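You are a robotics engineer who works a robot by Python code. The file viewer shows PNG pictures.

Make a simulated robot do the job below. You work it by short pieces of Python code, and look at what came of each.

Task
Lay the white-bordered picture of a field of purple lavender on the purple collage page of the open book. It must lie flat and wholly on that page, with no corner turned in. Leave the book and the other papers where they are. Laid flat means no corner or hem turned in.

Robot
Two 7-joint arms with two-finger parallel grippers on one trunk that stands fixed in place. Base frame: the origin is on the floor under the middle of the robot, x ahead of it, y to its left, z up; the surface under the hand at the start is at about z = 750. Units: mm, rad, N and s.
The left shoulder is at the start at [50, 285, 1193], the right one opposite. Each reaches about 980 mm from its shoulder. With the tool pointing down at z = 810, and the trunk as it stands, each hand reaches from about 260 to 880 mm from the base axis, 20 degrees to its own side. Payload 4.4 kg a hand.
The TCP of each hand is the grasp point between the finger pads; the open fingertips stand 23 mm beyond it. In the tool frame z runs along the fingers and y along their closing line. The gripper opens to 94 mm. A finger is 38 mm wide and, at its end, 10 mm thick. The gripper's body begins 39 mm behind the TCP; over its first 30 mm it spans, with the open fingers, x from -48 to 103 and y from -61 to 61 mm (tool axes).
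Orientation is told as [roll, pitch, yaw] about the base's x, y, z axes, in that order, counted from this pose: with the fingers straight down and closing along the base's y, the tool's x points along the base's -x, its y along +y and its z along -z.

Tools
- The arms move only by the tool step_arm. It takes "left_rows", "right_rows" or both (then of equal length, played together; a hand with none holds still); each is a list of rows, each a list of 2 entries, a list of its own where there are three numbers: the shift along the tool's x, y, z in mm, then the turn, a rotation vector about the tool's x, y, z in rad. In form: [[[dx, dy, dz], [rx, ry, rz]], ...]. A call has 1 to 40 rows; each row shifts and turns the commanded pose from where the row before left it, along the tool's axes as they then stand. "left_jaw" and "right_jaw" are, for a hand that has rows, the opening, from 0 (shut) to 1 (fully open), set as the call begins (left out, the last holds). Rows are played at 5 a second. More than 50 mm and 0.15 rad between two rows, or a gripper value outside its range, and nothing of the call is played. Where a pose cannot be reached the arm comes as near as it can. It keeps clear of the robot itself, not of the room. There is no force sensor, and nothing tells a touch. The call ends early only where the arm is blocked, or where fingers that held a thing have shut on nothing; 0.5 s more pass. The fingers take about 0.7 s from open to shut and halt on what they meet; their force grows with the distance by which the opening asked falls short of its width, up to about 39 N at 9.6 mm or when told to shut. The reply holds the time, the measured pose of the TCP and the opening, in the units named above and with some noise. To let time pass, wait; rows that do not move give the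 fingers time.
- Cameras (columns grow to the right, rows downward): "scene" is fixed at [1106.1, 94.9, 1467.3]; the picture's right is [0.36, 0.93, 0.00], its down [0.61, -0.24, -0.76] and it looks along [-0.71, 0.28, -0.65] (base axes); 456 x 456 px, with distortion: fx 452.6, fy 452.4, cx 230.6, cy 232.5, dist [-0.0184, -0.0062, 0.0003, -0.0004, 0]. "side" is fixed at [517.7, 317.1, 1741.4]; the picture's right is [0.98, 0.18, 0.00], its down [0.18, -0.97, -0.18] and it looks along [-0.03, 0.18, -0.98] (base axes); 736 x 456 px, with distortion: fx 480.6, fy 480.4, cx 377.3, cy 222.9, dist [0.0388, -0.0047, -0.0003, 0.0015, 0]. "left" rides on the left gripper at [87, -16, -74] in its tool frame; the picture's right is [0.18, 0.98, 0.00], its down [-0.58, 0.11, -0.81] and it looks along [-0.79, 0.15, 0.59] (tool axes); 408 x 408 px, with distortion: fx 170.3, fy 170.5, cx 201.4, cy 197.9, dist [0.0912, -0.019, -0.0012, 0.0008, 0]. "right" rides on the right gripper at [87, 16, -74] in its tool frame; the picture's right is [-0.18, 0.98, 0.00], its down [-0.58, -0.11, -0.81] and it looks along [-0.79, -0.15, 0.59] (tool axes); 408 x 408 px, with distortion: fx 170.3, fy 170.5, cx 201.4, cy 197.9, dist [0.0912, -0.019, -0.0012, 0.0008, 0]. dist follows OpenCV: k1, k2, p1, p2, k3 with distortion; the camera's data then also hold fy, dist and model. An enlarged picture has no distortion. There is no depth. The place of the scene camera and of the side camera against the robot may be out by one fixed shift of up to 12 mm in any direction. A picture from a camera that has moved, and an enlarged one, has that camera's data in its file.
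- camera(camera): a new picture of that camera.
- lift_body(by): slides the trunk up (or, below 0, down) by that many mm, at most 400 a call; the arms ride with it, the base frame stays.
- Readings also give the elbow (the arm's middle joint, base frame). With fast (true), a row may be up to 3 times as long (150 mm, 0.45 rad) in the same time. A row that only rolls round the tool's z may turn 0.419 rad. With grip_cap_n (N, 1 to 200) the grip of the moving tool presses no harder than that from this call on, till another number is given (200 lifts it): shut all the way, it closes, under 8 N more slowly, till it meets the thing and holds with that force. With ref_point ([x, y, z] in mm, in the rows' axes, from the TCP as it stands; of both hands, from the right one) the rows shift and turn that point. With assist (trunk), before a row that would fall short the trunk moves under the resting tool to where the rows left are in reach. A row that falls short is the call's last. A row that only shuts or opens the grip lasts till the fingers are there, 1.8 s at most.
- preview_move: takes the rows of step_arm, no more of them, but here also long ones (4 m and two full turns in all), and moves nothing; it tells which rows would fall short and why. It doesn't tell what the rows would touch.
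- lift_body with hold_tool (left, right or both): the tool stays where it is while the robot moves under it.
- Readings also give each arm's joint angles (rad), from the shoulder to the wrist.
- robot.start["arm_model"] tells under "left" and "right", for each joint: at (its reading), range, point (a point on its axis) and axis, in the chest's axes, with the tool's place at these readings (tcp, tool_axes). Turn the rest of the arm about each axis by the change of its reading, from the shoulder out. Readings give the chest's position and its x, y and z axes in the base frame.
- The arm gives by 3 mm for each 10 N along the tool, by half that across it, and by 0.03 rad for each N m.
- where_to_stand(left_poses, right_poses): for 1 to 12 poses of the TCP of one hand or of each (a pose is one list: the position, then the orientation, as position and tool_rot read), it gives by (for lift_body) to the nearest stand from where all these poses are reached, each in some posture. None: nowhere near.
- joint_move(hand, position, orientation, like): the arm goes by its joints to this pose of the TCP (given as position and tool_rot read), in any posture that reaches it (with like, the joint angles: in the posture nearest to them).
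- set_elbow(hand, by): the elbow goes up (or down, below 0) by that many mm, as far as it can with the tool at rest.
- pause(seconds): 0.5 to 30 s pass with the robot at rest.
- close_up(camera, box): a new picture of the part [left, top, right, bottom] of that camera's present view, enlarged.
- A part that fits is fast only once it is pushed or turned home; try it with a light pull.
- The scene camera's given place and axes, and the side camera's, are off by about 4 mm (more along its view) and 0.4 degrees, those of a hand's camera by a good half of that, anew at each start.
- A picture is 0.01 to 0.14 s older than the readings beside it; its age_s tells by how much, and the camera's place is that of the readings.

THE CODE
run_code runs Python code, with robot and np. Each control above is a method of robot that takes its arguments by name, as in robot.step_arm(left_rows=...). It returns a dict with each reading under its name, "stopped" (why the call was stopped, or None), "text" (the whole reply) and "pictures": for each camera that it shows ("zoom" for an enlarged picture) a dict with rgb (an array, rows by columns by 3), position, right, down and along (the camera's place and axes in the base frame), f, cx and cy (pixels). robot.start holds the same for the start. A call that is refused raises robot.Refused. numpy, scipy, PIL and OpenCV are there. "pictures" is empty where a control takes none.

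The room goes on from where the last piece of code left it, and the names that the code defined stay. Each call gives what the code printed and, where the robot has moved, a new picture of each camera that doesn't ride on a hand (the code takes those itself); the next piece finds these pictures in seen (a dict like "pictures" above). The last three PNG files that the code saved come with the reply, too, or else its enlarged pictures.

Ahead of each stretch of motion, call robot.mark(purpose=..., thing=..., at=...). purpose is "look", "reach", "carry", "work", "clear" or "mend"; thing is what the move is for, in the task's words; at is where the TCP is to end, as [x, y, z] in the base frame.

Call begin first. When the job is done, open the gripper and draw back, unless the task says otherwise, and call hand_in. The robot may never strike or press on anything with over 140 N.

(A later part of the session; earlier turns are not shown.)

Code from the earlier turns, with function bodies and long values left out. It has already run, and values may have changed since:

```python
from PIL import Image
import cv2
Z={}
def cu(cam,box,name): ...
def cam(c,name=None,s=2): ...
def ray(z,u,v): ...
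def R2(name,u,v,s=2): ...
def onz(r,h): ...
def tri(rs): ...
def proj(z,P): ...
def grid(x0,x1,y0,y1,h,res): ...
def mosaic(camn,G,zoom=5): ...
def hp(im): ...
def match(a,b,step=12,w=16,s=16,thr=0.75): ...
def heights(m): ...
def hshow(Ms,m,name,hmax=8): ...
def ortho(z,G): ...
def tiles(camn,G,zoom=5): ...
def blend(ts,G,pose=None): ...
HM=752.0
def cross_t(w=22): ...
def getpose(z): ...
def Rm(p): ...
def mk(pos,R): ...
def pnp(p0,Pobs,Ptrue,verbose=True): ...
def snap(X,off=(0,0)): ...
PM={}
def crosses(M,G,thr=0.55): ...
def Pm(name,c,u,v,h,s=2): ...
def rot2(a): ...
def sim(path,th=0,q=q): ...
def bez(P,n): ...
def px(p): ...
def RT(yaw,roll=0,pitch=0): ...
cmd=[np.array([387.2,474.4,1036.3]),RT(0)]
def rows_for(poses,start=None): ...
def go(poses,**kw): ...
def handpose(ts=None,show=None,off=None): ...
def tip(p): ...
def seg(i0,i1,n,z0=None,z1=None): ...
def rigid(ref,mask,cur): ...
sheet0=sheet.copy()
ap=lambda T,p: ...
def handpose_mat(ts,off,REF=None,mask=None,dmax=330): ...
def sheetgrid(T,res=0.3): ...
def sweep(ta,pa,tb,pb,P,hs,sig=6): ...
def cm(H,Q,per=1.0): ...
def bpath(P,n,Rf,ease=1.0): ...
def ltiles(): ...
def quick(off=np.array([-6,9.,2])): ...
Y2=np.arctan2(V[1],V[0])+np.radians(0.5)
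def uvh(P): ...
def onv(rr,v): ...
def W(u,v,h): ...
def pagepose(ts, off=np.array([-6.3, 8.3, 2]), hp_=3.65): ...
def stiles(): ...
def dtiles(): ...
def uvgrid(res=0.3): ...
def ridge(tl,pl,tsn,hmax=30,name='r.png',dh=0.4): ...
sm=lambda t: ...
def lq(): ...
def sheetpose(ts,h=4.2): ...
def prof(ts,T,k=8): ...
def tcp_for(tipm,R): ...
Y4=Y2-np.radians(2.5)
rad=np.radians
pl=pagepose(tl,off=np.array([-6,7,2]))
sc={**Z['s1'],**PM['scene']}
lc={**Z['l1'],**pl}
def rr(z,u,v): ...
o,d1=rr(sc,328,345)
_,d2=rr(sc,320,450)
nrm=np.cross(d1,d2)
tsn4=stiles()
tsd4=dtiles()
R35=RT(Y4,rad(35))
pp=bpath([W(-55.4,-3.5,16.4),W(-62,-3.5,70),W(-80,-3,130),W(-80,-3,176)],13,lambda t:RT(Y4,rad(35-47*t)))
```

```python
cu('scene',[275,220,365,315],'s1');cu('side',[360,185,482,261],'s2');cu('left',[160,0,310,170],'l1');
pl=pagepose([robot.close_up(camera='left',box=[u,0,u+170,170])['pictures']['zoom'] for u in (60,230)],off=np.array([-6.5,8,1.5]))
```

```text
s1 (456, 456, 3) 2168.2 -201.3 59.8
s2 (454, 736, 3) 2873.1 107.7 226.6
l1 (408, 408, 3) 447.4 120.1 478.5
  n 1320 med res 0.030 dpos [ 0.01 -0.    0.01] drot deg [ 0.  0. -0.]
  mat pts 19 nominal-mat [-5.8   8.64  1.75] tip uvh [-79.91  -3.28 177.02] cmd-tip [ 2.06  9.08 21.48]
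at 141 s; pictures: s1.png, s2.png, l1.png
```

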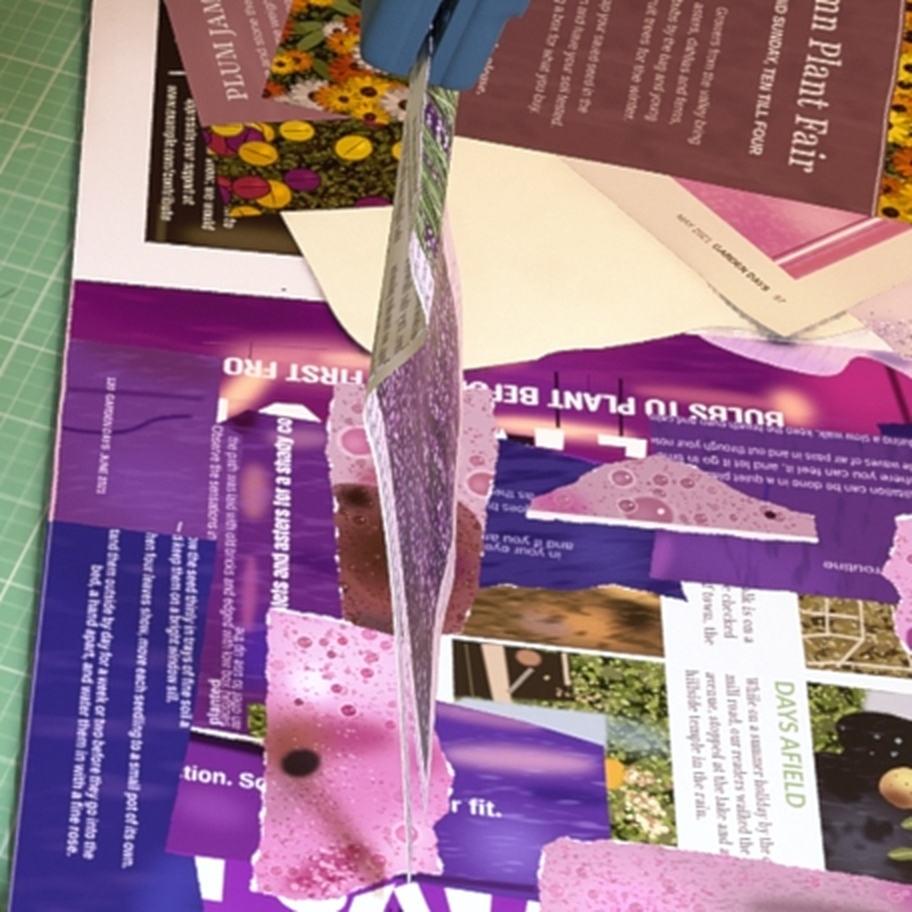

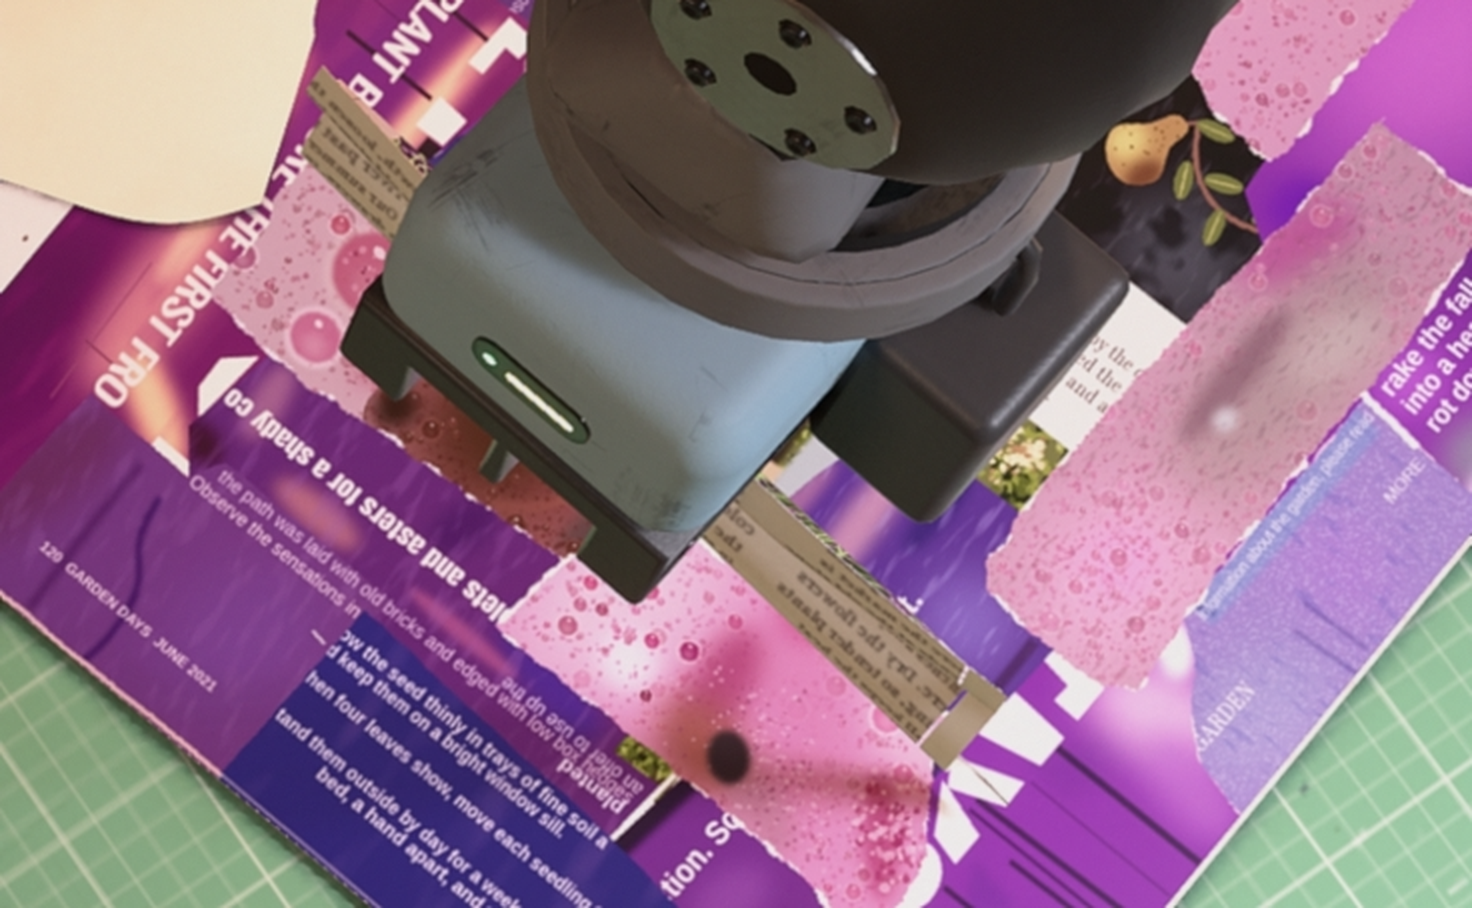

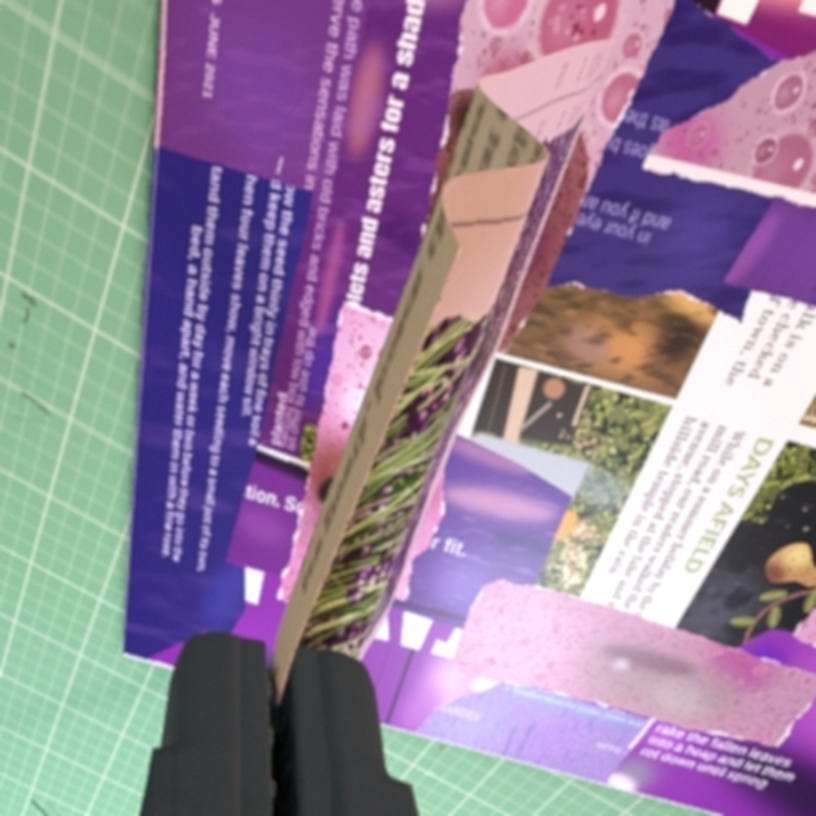

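```python
sc={**Z['s1'],**PM['scene']};lc={**Z['l1'],**pl};sd={**Z['s2'],**PM['side']}
def T_(*a): X,e=tri(list(a));return uvh(X),e
print('A',T_(rr(sc,455,545),rr(lc,613,38)))
print('strip end',T_(rr(sc,409,882),rr(sd,1008,806)))
print('v1 C side',T_(rr(sc,366,415),rr(sd,945,768)))
print('apex C side',T_(rr(sc,427,322),rr(sd,1005,695)))
print('v1 D side',T_(rr(lc,478,83),rr(sd,301,158)))
print('apex D side',T_(rr(lc,546,155),rr(sd,322,66)))
print('D',uvh(onv(rr(lc,458,240),-68)),'v2 D',uvh(onv(rr(lc,444,190),-68)),'C',uvh(onv(rr(sc,420,225),68)),'B',uvh(onv(rr(sc,427,825),61)))
```

```text
A (array([-45.89, -59.24, -22.87]), [0.0, 0.0])
strip end (array([-62.11,  80.72,  17.62]), [0.0, 0.0])
v1 C side (array([-84.95,  66.99, 135.67]), [0.1, 0.1])
apex C side (array([-76.08,  66.84, 161.17]), [0.4, 0.4])
v1 D side (array([-73.18, -66.99, 133.64]), [0.2, 0.2])
apex D side (array([-66.6 , -68.28, 168.04]), [0.7, 0.7])
D [-71.98 -68.   199.27] v2 D [-73.67 -68.   187.84] C [-80.88  68.   185.98] B [-57.74  61.    13.46]
at 141 s; pictures: none, as the robot has not moved
```

```python
Y5=Y4-rad(1.5)
pp=[(W(-80,-3,172),RT(Y4,rad(-13))),(W(-79,-3,167.5),RT(Y4,rad(-14))),(W(-75,-3,165.5),RT(Y4,rad(-13))),(W(-68,-3,165.8),RT(Y5,rad(-12))),(W(-62,-3,166.2),RT(Y5,rad(-11))),(W(-60,-3,166.2),RT(Y5,rad(-10)))]
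robot.mark(purpose='mend',thing='white-bordered lavender picture',at=tcp_for(W(-60,-3,126),RT(Y5)).tolist())
r=go([(tcp_for(p,R),R) for p,R in pp])
cu('scene',[275,215,380,320],'s1');cu('side',[360,185,482,261],'s2');cu('left',[130,0,310,190],'l1');
```

```text
cmd [557.66 510.58 940.85] meas [556.0, 510.3, 940.5] [-0.171, -0.003, -0.567] 1.5 stopped None t 142.9 chest [-0.7, 0.3, 1193.1]
s1 (456, 456, 3) 1956.9 -192.1 76.0
s2 (454, 736, 3) 2873.1 107.7 226.6
l1 (408, 408, 3) 395.9 163.6 424.8
at 143 s; pictures: scene, side, s1.png, s2.png, l1.png
```

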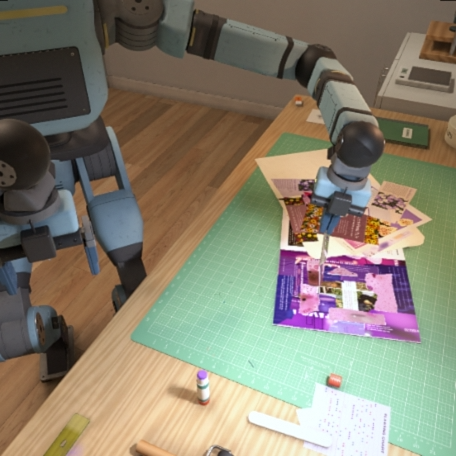

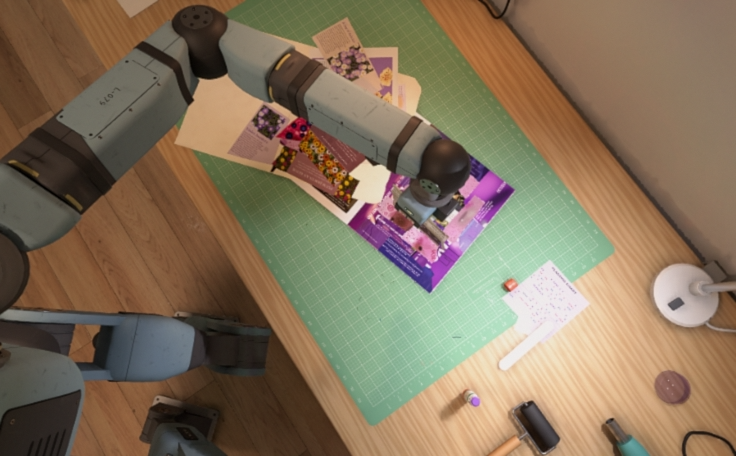

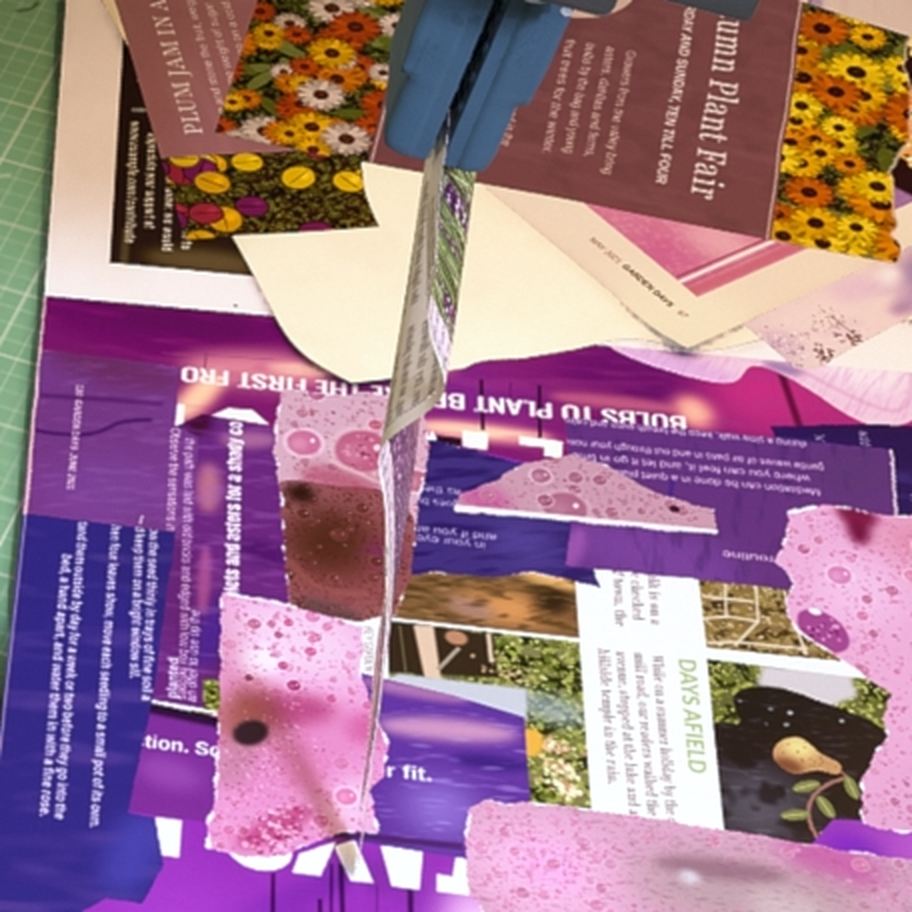

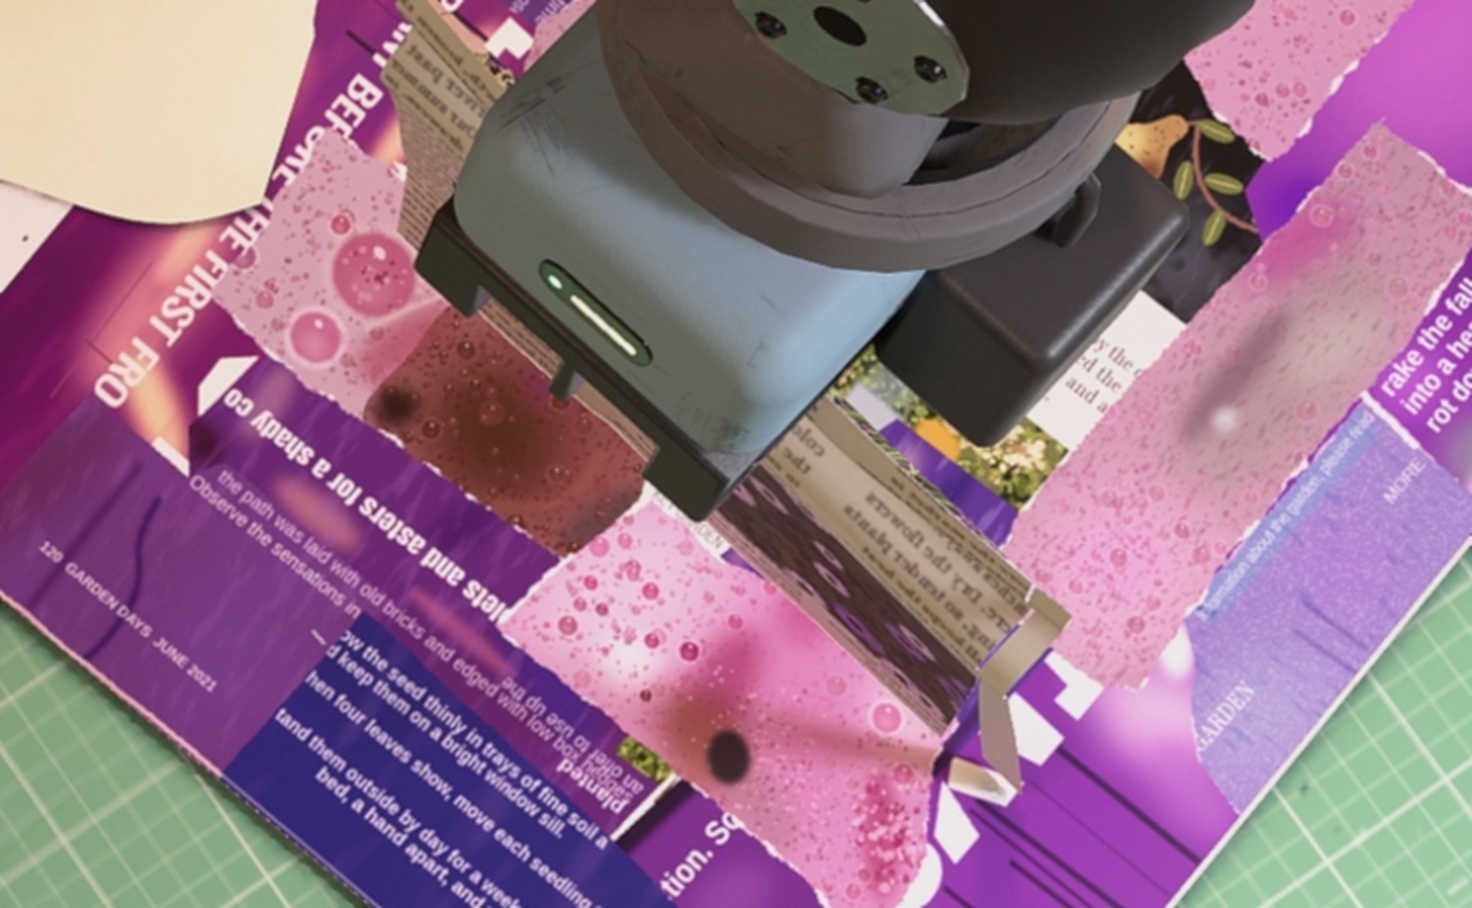

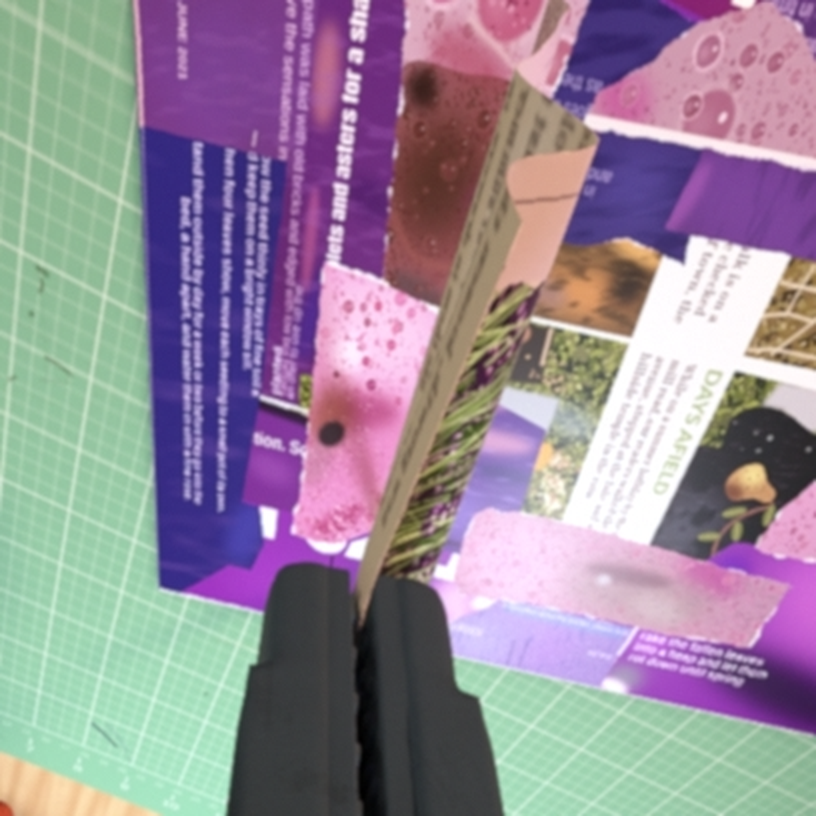

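```python
hh=[165.7,164.5,161,155,147,139,132,127.5,125.7]
pp=[(W(-60+3*(166.2-h)/40,-3,h),RT(Y5,rad(-10)*(h-125.7)/40.5)) for h in hh]
r=go([(tcp_for(p,R),R) for p,R in pp],left_jaw=22/94)
cu('scene',[275,215,380,320],'s1');cu('side',[360,185,482,261],'s2');cu('left',[110,0,330,240],'l1');
```

```text
cmd [556.99 509.86 900.7 ] meas [557.5, 509.7, 901.0] [0.002, 0.0, -0.566] 21.3 stopped None t 145.6 chest [-0.5, 0.3, 1193.1]
s1 (456, 456, 3) 1956.9 -192.1 76.0
s2 (454, 736, 3) 2873.1 107.7 226.6
l1 (408, 408, 3) 309.8 173.2 331.8
at 148 s; pictures: scene, side, s1.png, s2.png, l1.png
```

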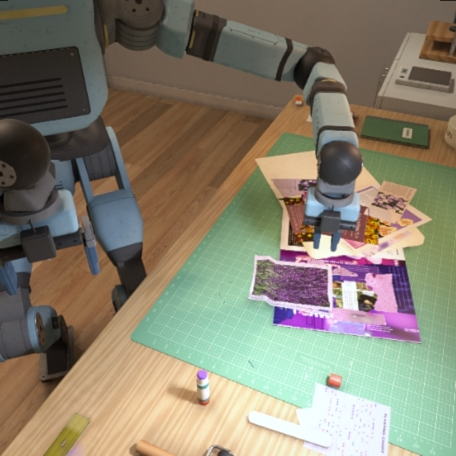

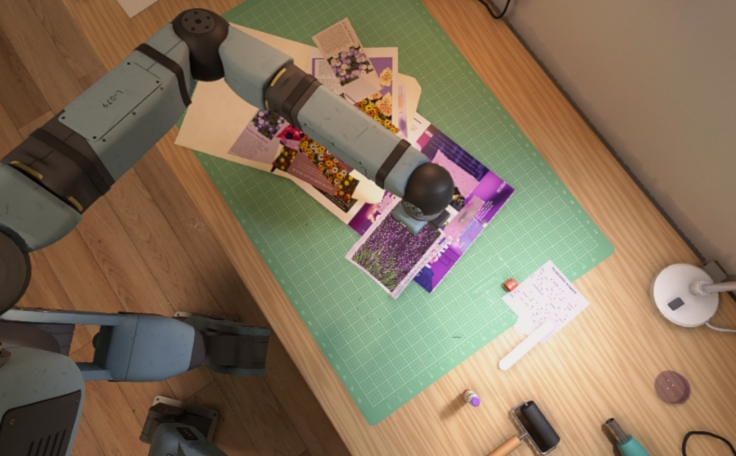

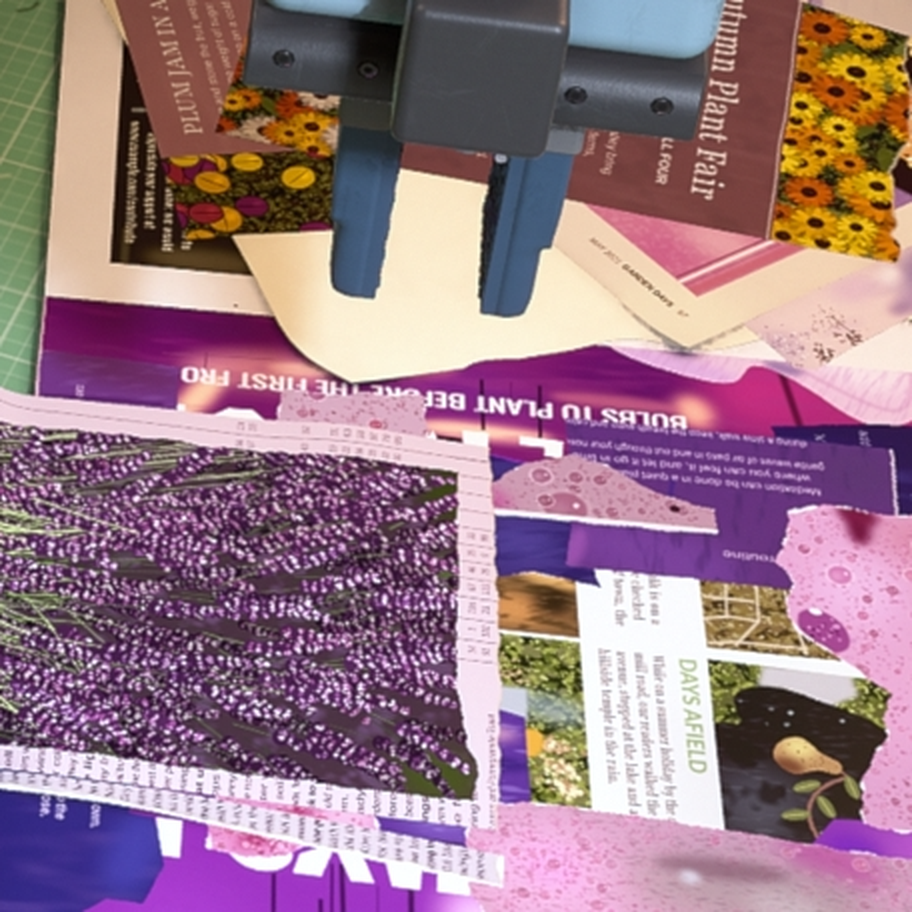

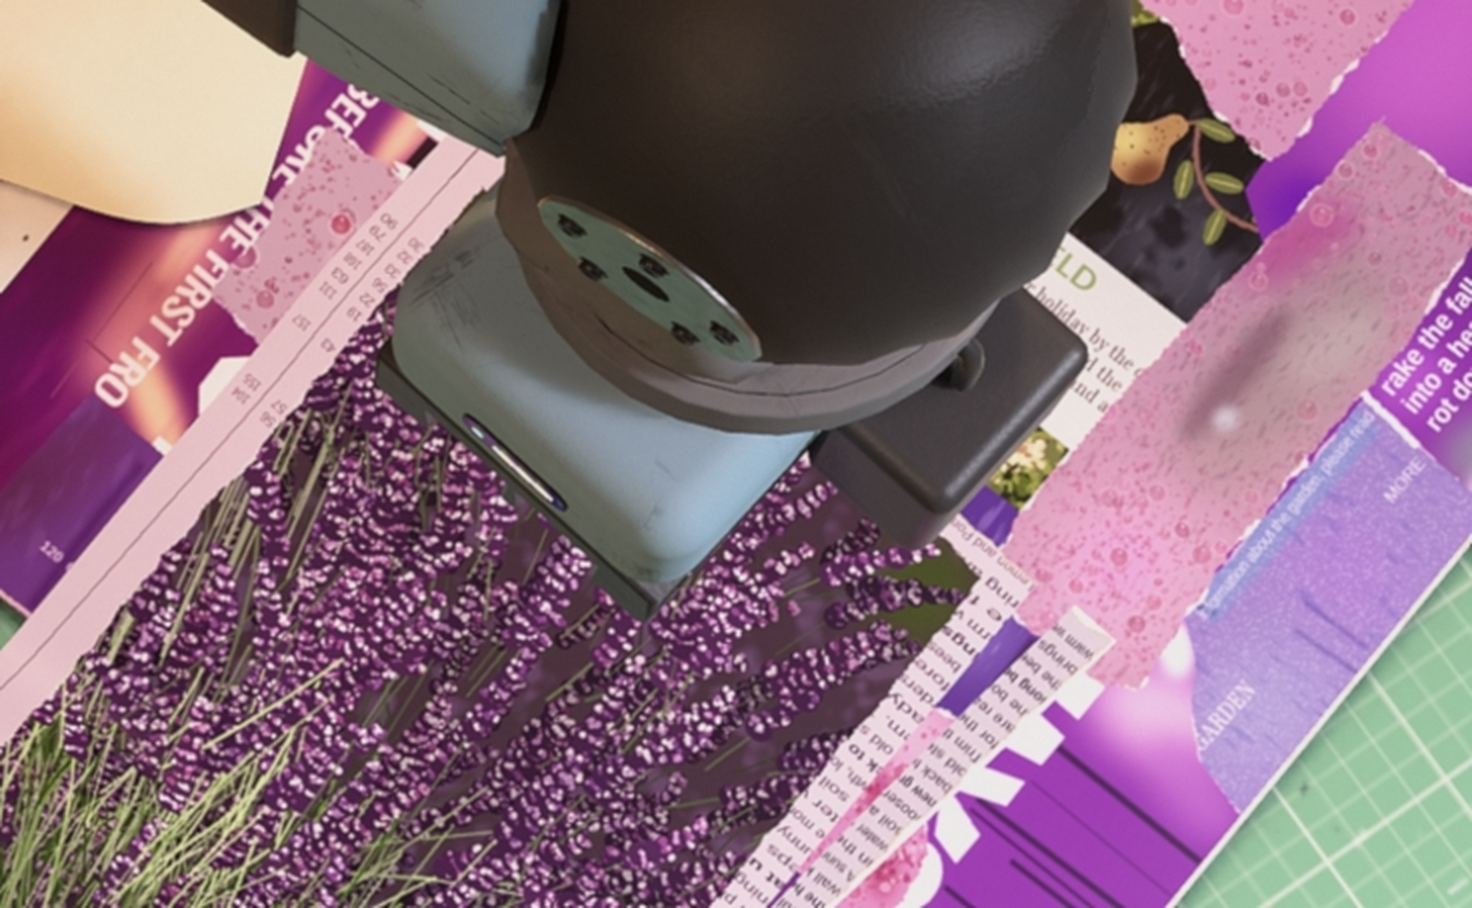

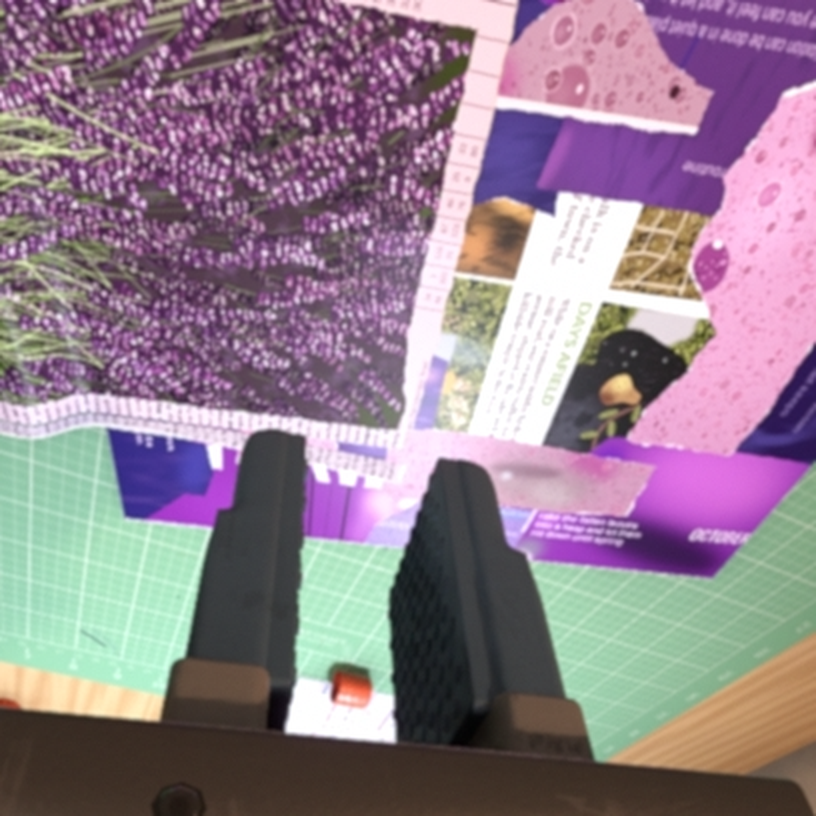

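```python
tC=[robot.close_up(camera='scene',box=[u,245,u+76,321])['pictures']['zoom'] for u in (240,290)]
tS=[robot.close_up(camera='side',box=[335,v,335+122,v+76])['pictures']['zoom'] for v in (190,232)]
Td=sheetpose(tC)
def prof(ts,T,k=8,h0=3.9,side=1,a0=-10,a1=190,pose=None):
    # profile along edge BC (side=1) or AD (0); abscissa: distance from the far edge, drawn right to left
    s=ap(T,sheet0);o=s[1] if side else s[0];d=(s[2]-s[1]) if side else (s[3]-s[0]);d/=np.linalg.norm(d)
    a,h=np.meshgrid(np.arange(a1,a0,-1/k),np.arange(30,-25,-1/k))
    im=blend(ts,np.dstack([o+a[...,None]*d,HM+h0+h]),pose or PM['scene']).copy()
    for u in range(a0,a1,10):
        cv2.line(im,((a1-u)*k,0),((a1-u)*k,55*k),(0,200,255),1);cv2.putText(im,str(u),((a1-u)*k,12),0,0.45,(255,255,0),1)
    for hh in (-20,-10,0,10,20): cv2.line(im,(0,(30-hh)*k),(200*k,(30-hh)*k),(255,0,0) if hh==0 else (0,200,255),1)
    return im
Image.fromarray(np.vstack([prof(tC,Td,a0=60),prof(tC,Td,side=0,a0=60)])).save('p.png')
Ge=grid(280,600,20,340,750,0.6)
Te={c:tiles(c,Ge,3) for c in ('side','scene')}
Image.fromarray(np.hstack([blend(Te[c],Ge,PM[c]) for c in Te])).save('m.png')
z=robot.close_up(camera='right',box=[110,0,200,90])['pictures']['zoom'];Image.fromarray(z['rgb']).save('e.png')
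```

```text
inl 1428 scale 0.9992 rot 12.94
  flat corners uv [[-23.5, -68.1], [-26.1, 61.0], [-202.7, 58.6], [-203.1, -70.3]]
at 148 s; pictures: p.png, m.png, e.png
```

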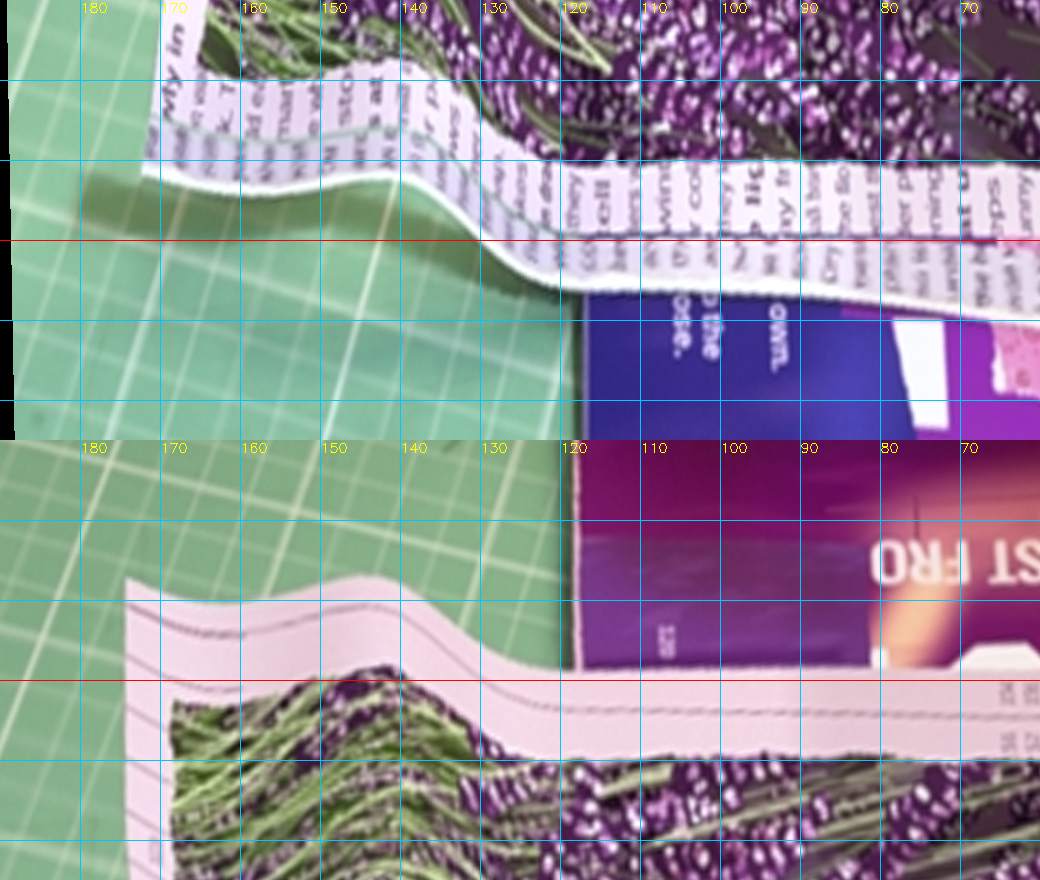

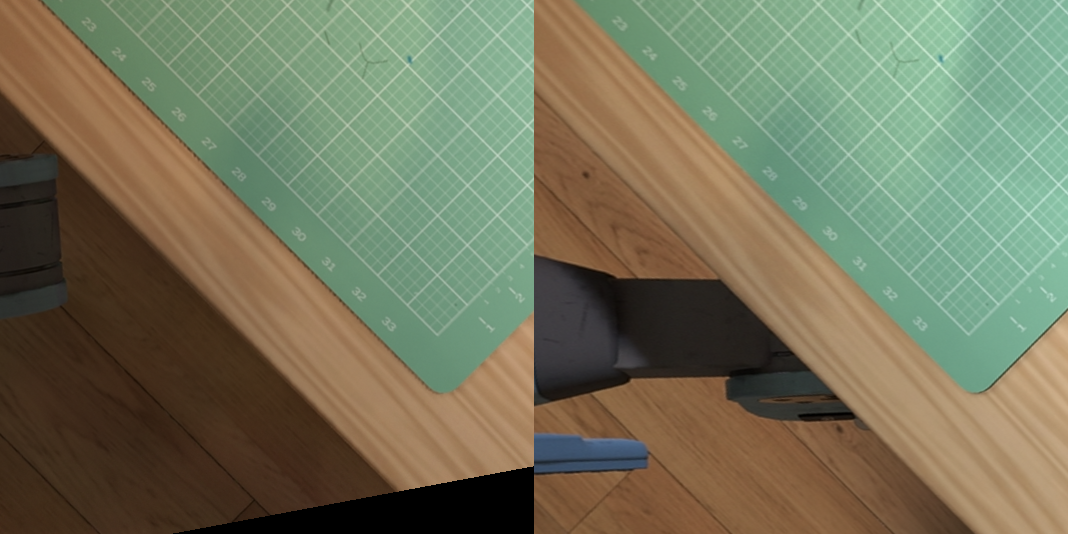

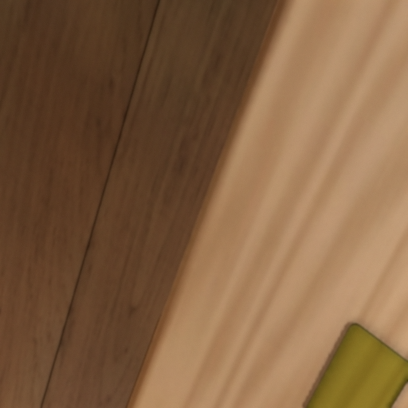

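```python
Nn=np.array([1,1])/2**.5;Tt=np.array([1,-1])/2**.5;NE=398.3;HT=749.9;YE=rad(-45)+rad(0.5)
def E(n,t,h): return np.r_[(NE+n)*Nn+t*Tt,HT+h]
def nth(P): return np.array([P[:2]@Nn-NE,P[:2]@Tt,P[2]-HT])
Y6=Y2+rad(0.0)
for t0 in (145,190,230):
  for b in (80,70):
    seq=[(W(-190,-5,30),RT(Y6,rad(45))),(W(-178,-5,16),RT(Y6,rad(45))),(E(-36,t0,14),RT(YE,rad(55))),(E(0,t0,40),RT(YE,rad(18))),(E(3,t0,-6),RT(YE,rad(18))),(E(-60,t0,20),RT(YE,rad(60))),(E(-20,t0,-5),RT(YE,rad(b))),(E(-20,t0,180),RT(YE,rad(45))),(W(0,0,170),RT(Y2,rad(40))),(W(-55,0,13),RT(Y2,rad(42)))]
    print(t0,b,robot.preview_move(left_rows=rows_for([(tcp_for(p,R),R) for p,R in seq]))['text'])
```

```text
145 80 left hand would fall short: row 7, 8 (row 7: joint 3, 6 at its end (1 is at the shoulder); short by 28.0 mm and 0.209 rad; another posture of the arm reaches the last pose; with assist the robot looks for a place from which the rows are in reach)
145 70 left hand would fall short: row 7 (row 7: joint 3, 6 at its end (1 is at the shoulder); short by 8.0 mm and 0.035 rad; another posture of the arm reaches the last pose; with assist the robot looks for a place from which the rows are in reach)
190 80 left hand would fall short: row 7 (row 7: joint 3, 6 at its end (1 is at the shoulder); short by 19.0 mm and 0.14 rad; another posture of the arm reaches the last pose; with assist the robot looks for a place from which the rows are in reach)
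190 70 every row is in reach
230 80 left hand would fall short: row 7 (row 7: joint 3, 6 at its end (1 is at the shoulder); short by 11.0 mm and 0.087 rad; another posture of the arm reaches the last pose; with assist the robot looks for a place from which the rows are in reach)
230 70 every row is in reach
at 148 s; pictures: scene, side
```

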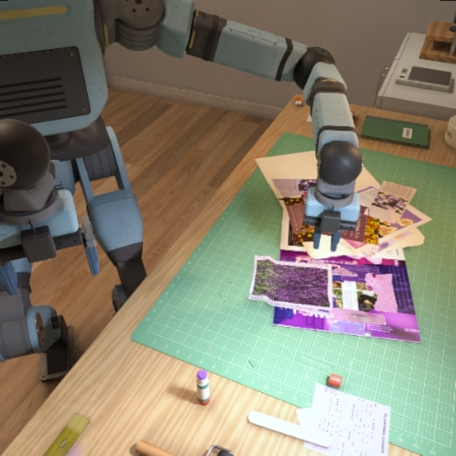

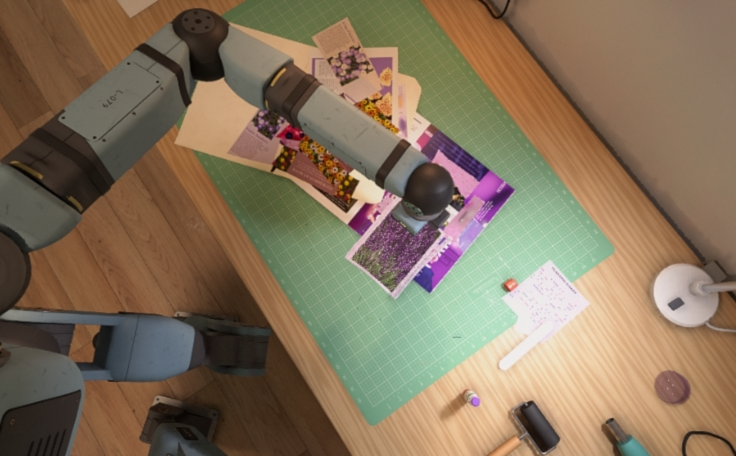

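```python
R45=RT(Y6-rad(1),rad(45))
pp=bpath([W(-57,-3,125.7),W(-130,-4,115),W(-215,-5,60),W(-193,-5,27)],11,lambda t:RT(Y5+(Y6-rad(1)-Y5)*t,rad(45)*t))
robot.mark(purpose='mend',thing='white-bordered lavender picture',at=tcp_for(W(-178,-5,16),R45).tolist())
r=go([(tcp_for(p,R),R) for p,R in pp])
tl=ltiles();pl=handpose_mat(tl,np.array([-6.5,8,1.5]));print(uvh(tip(pl)))
cu('scene',[220,235,296,311],'s1');cu('left',[130,0,310,200],'l1');
```

```text
cmd [481.37 377.65 795.26] meas [482.7, 377.6, 794.5] [0.785, 0.003, -0.508] 21.3 stopped None t 150.1 chest [-0.4, 0.3, 1192.6]
  n 152 med res 0.017 dpos [ 0.    0.02 -0.01] drot deg [-0.01 -0.   -0.01]
  ncc 0.9583617448806763 cam [382.58 356.56 833.93] nominal-mat [-7.98  7.04  2.07] rot [ 0.01 -0.02 -0.02]
[-193.07   -3.12   26.76]
s1 (456, 456, 3) 2710.8 63.6 -15.0
l1 (408, 408, 3) 376.5 165.6 403.2
at 150 s; pictures: scene, side, s1.png, l1.png
```

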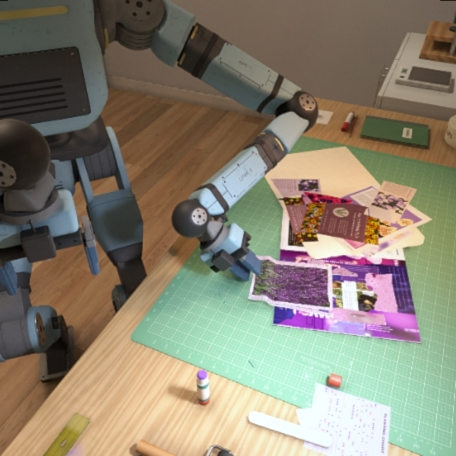

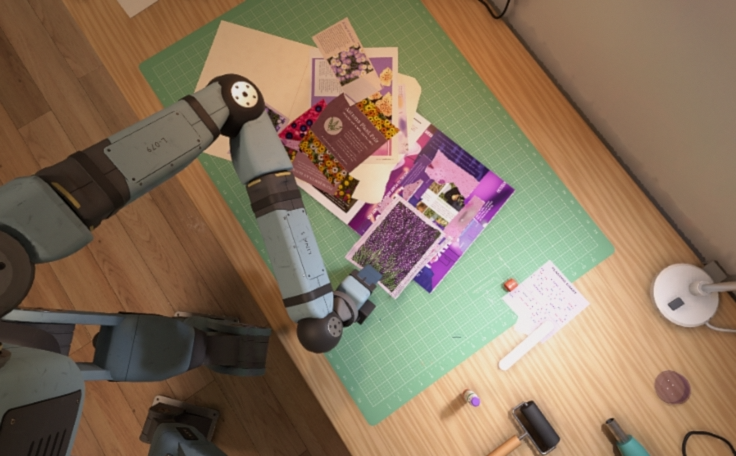

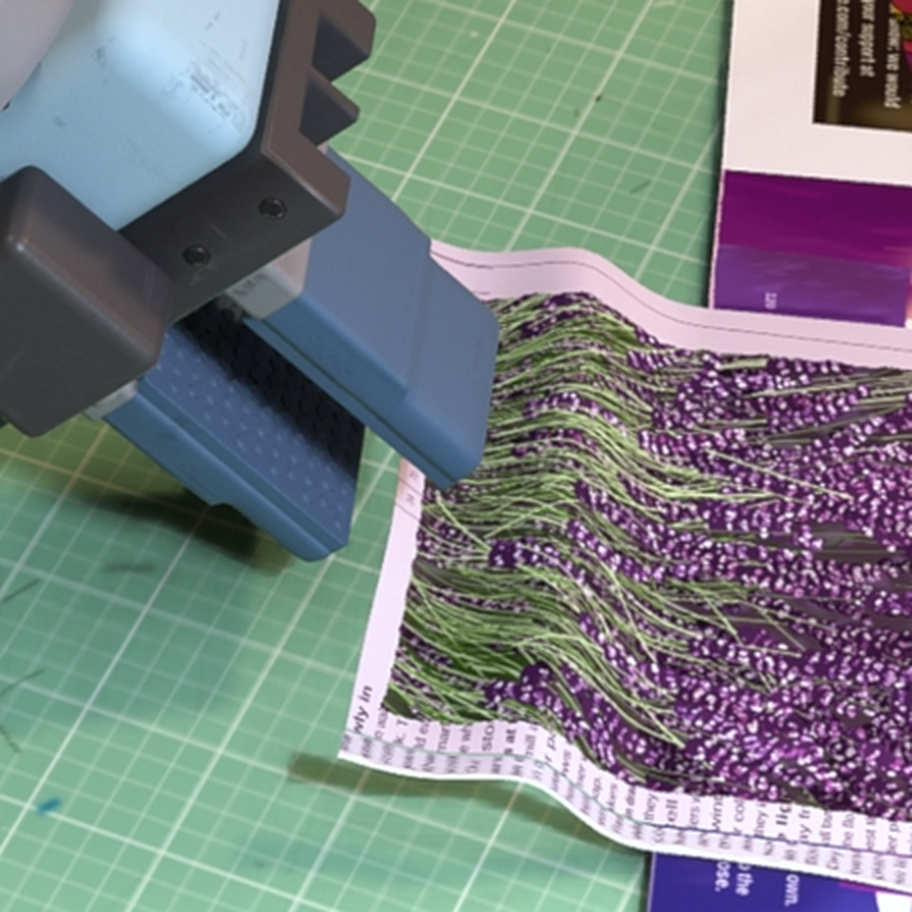

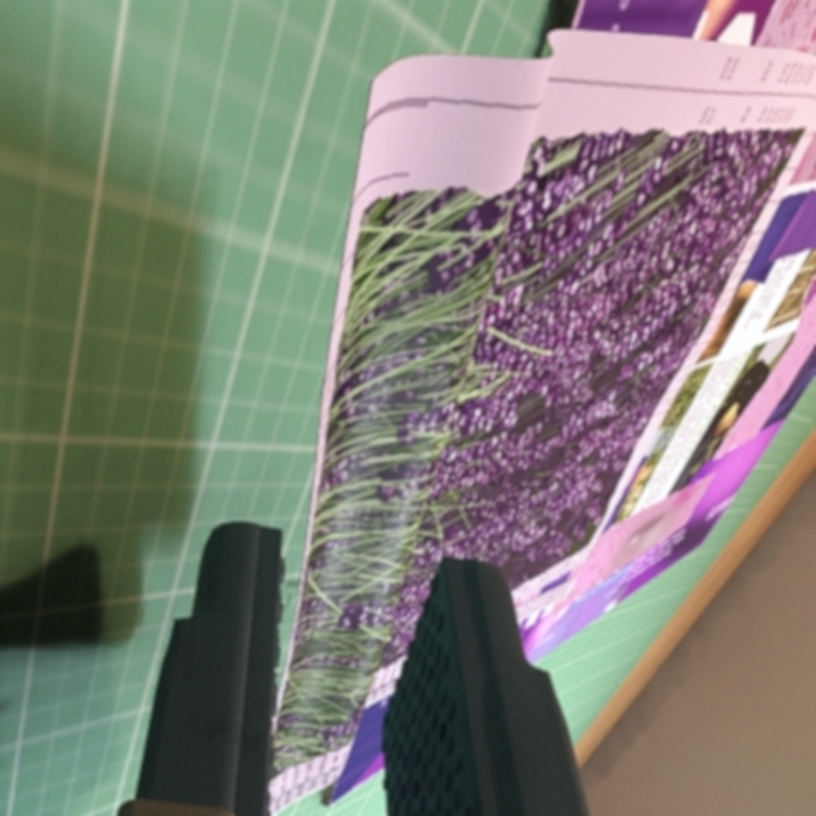

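```python
pp=bpath([W(-193,-5,27),W(-188,-6,21),W(-183,-6,16.5),W(-177.5,-6,16.3)],5,lambda t:R45)
r=go([(tcp_for(p,R),R) for p,R in pp])
r=go([(cmd[0].copy(),cmd[1])],left_jaw=0.0)
cu('scene',[230,240,340,330],'s0')
assert 0.5<r['left_width']<4
T0E=230
ya=Y6-rad(1)
pp=bpath([W(-177.5,-6,16.3),W(-260,30,30),E(40,T0E,22),E(-24,T0E,14)],14,lambda t:RT(ya+(YE-ya)*min(1,t*1.3),rad(45+13*t)))
robot.mark(purpose='mend',thing='white-bordered lavender picture',at=tcp_for(E(-33,T0E,12),RT(YE,rad(60))).tolist())
r=go([(tcp_for(p,R),R) for p,R in pp])
uv=proj({**robot.start['pictures']['scene'],**PM['scene']},E(30,T0E,0));print(uv)
uv2=proj({**robot.start['pictures']['side'],**PM['side']},E(30,T0E,0));print(uv2)
cu('scene',[int(uv[0]-60),int(uv[1]-60),int(uv[0]+60),int(uv[1]+60)],'s1');cu('side',[int(uv2[0]-95),338,int(uv2[0]+95),456],'s2');
```

```text
cmd [488.   391.69 784.56] meas [488.8, 390.8, 785.7] [0.784, 0.004, -0.51] 21.3 stopped None t 151.6 chest [-0.5, 0.3, 1192.6]
cmd [488.   391.69 784.56] meas [488.9, 390.8, 785.8] [0.786, 0.001, -0.507] 1.6 stopped None t 153.1 chest [-0.5, 0.3, 1192.6]
s0 (456, 456, 3) 1873.1 2.3 10.0
cmd [413.03  93.32 776.09] meas [413.3, 93.6, 776.5] [1.007, 0.004, -0.776] 1.7 stopped None t 156.7 chest [0.0, -0.8, 1194.0]
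[139.7  303.43]
[334.67 398.19]
s1 (456, 456, 3) 1712.2 575.3 -39.8
s2 (454, 736, 3) 1868.7 535.7 -445.5
at 158 s; pictures: scene, side, s0.png, s1.png, s2.png
```

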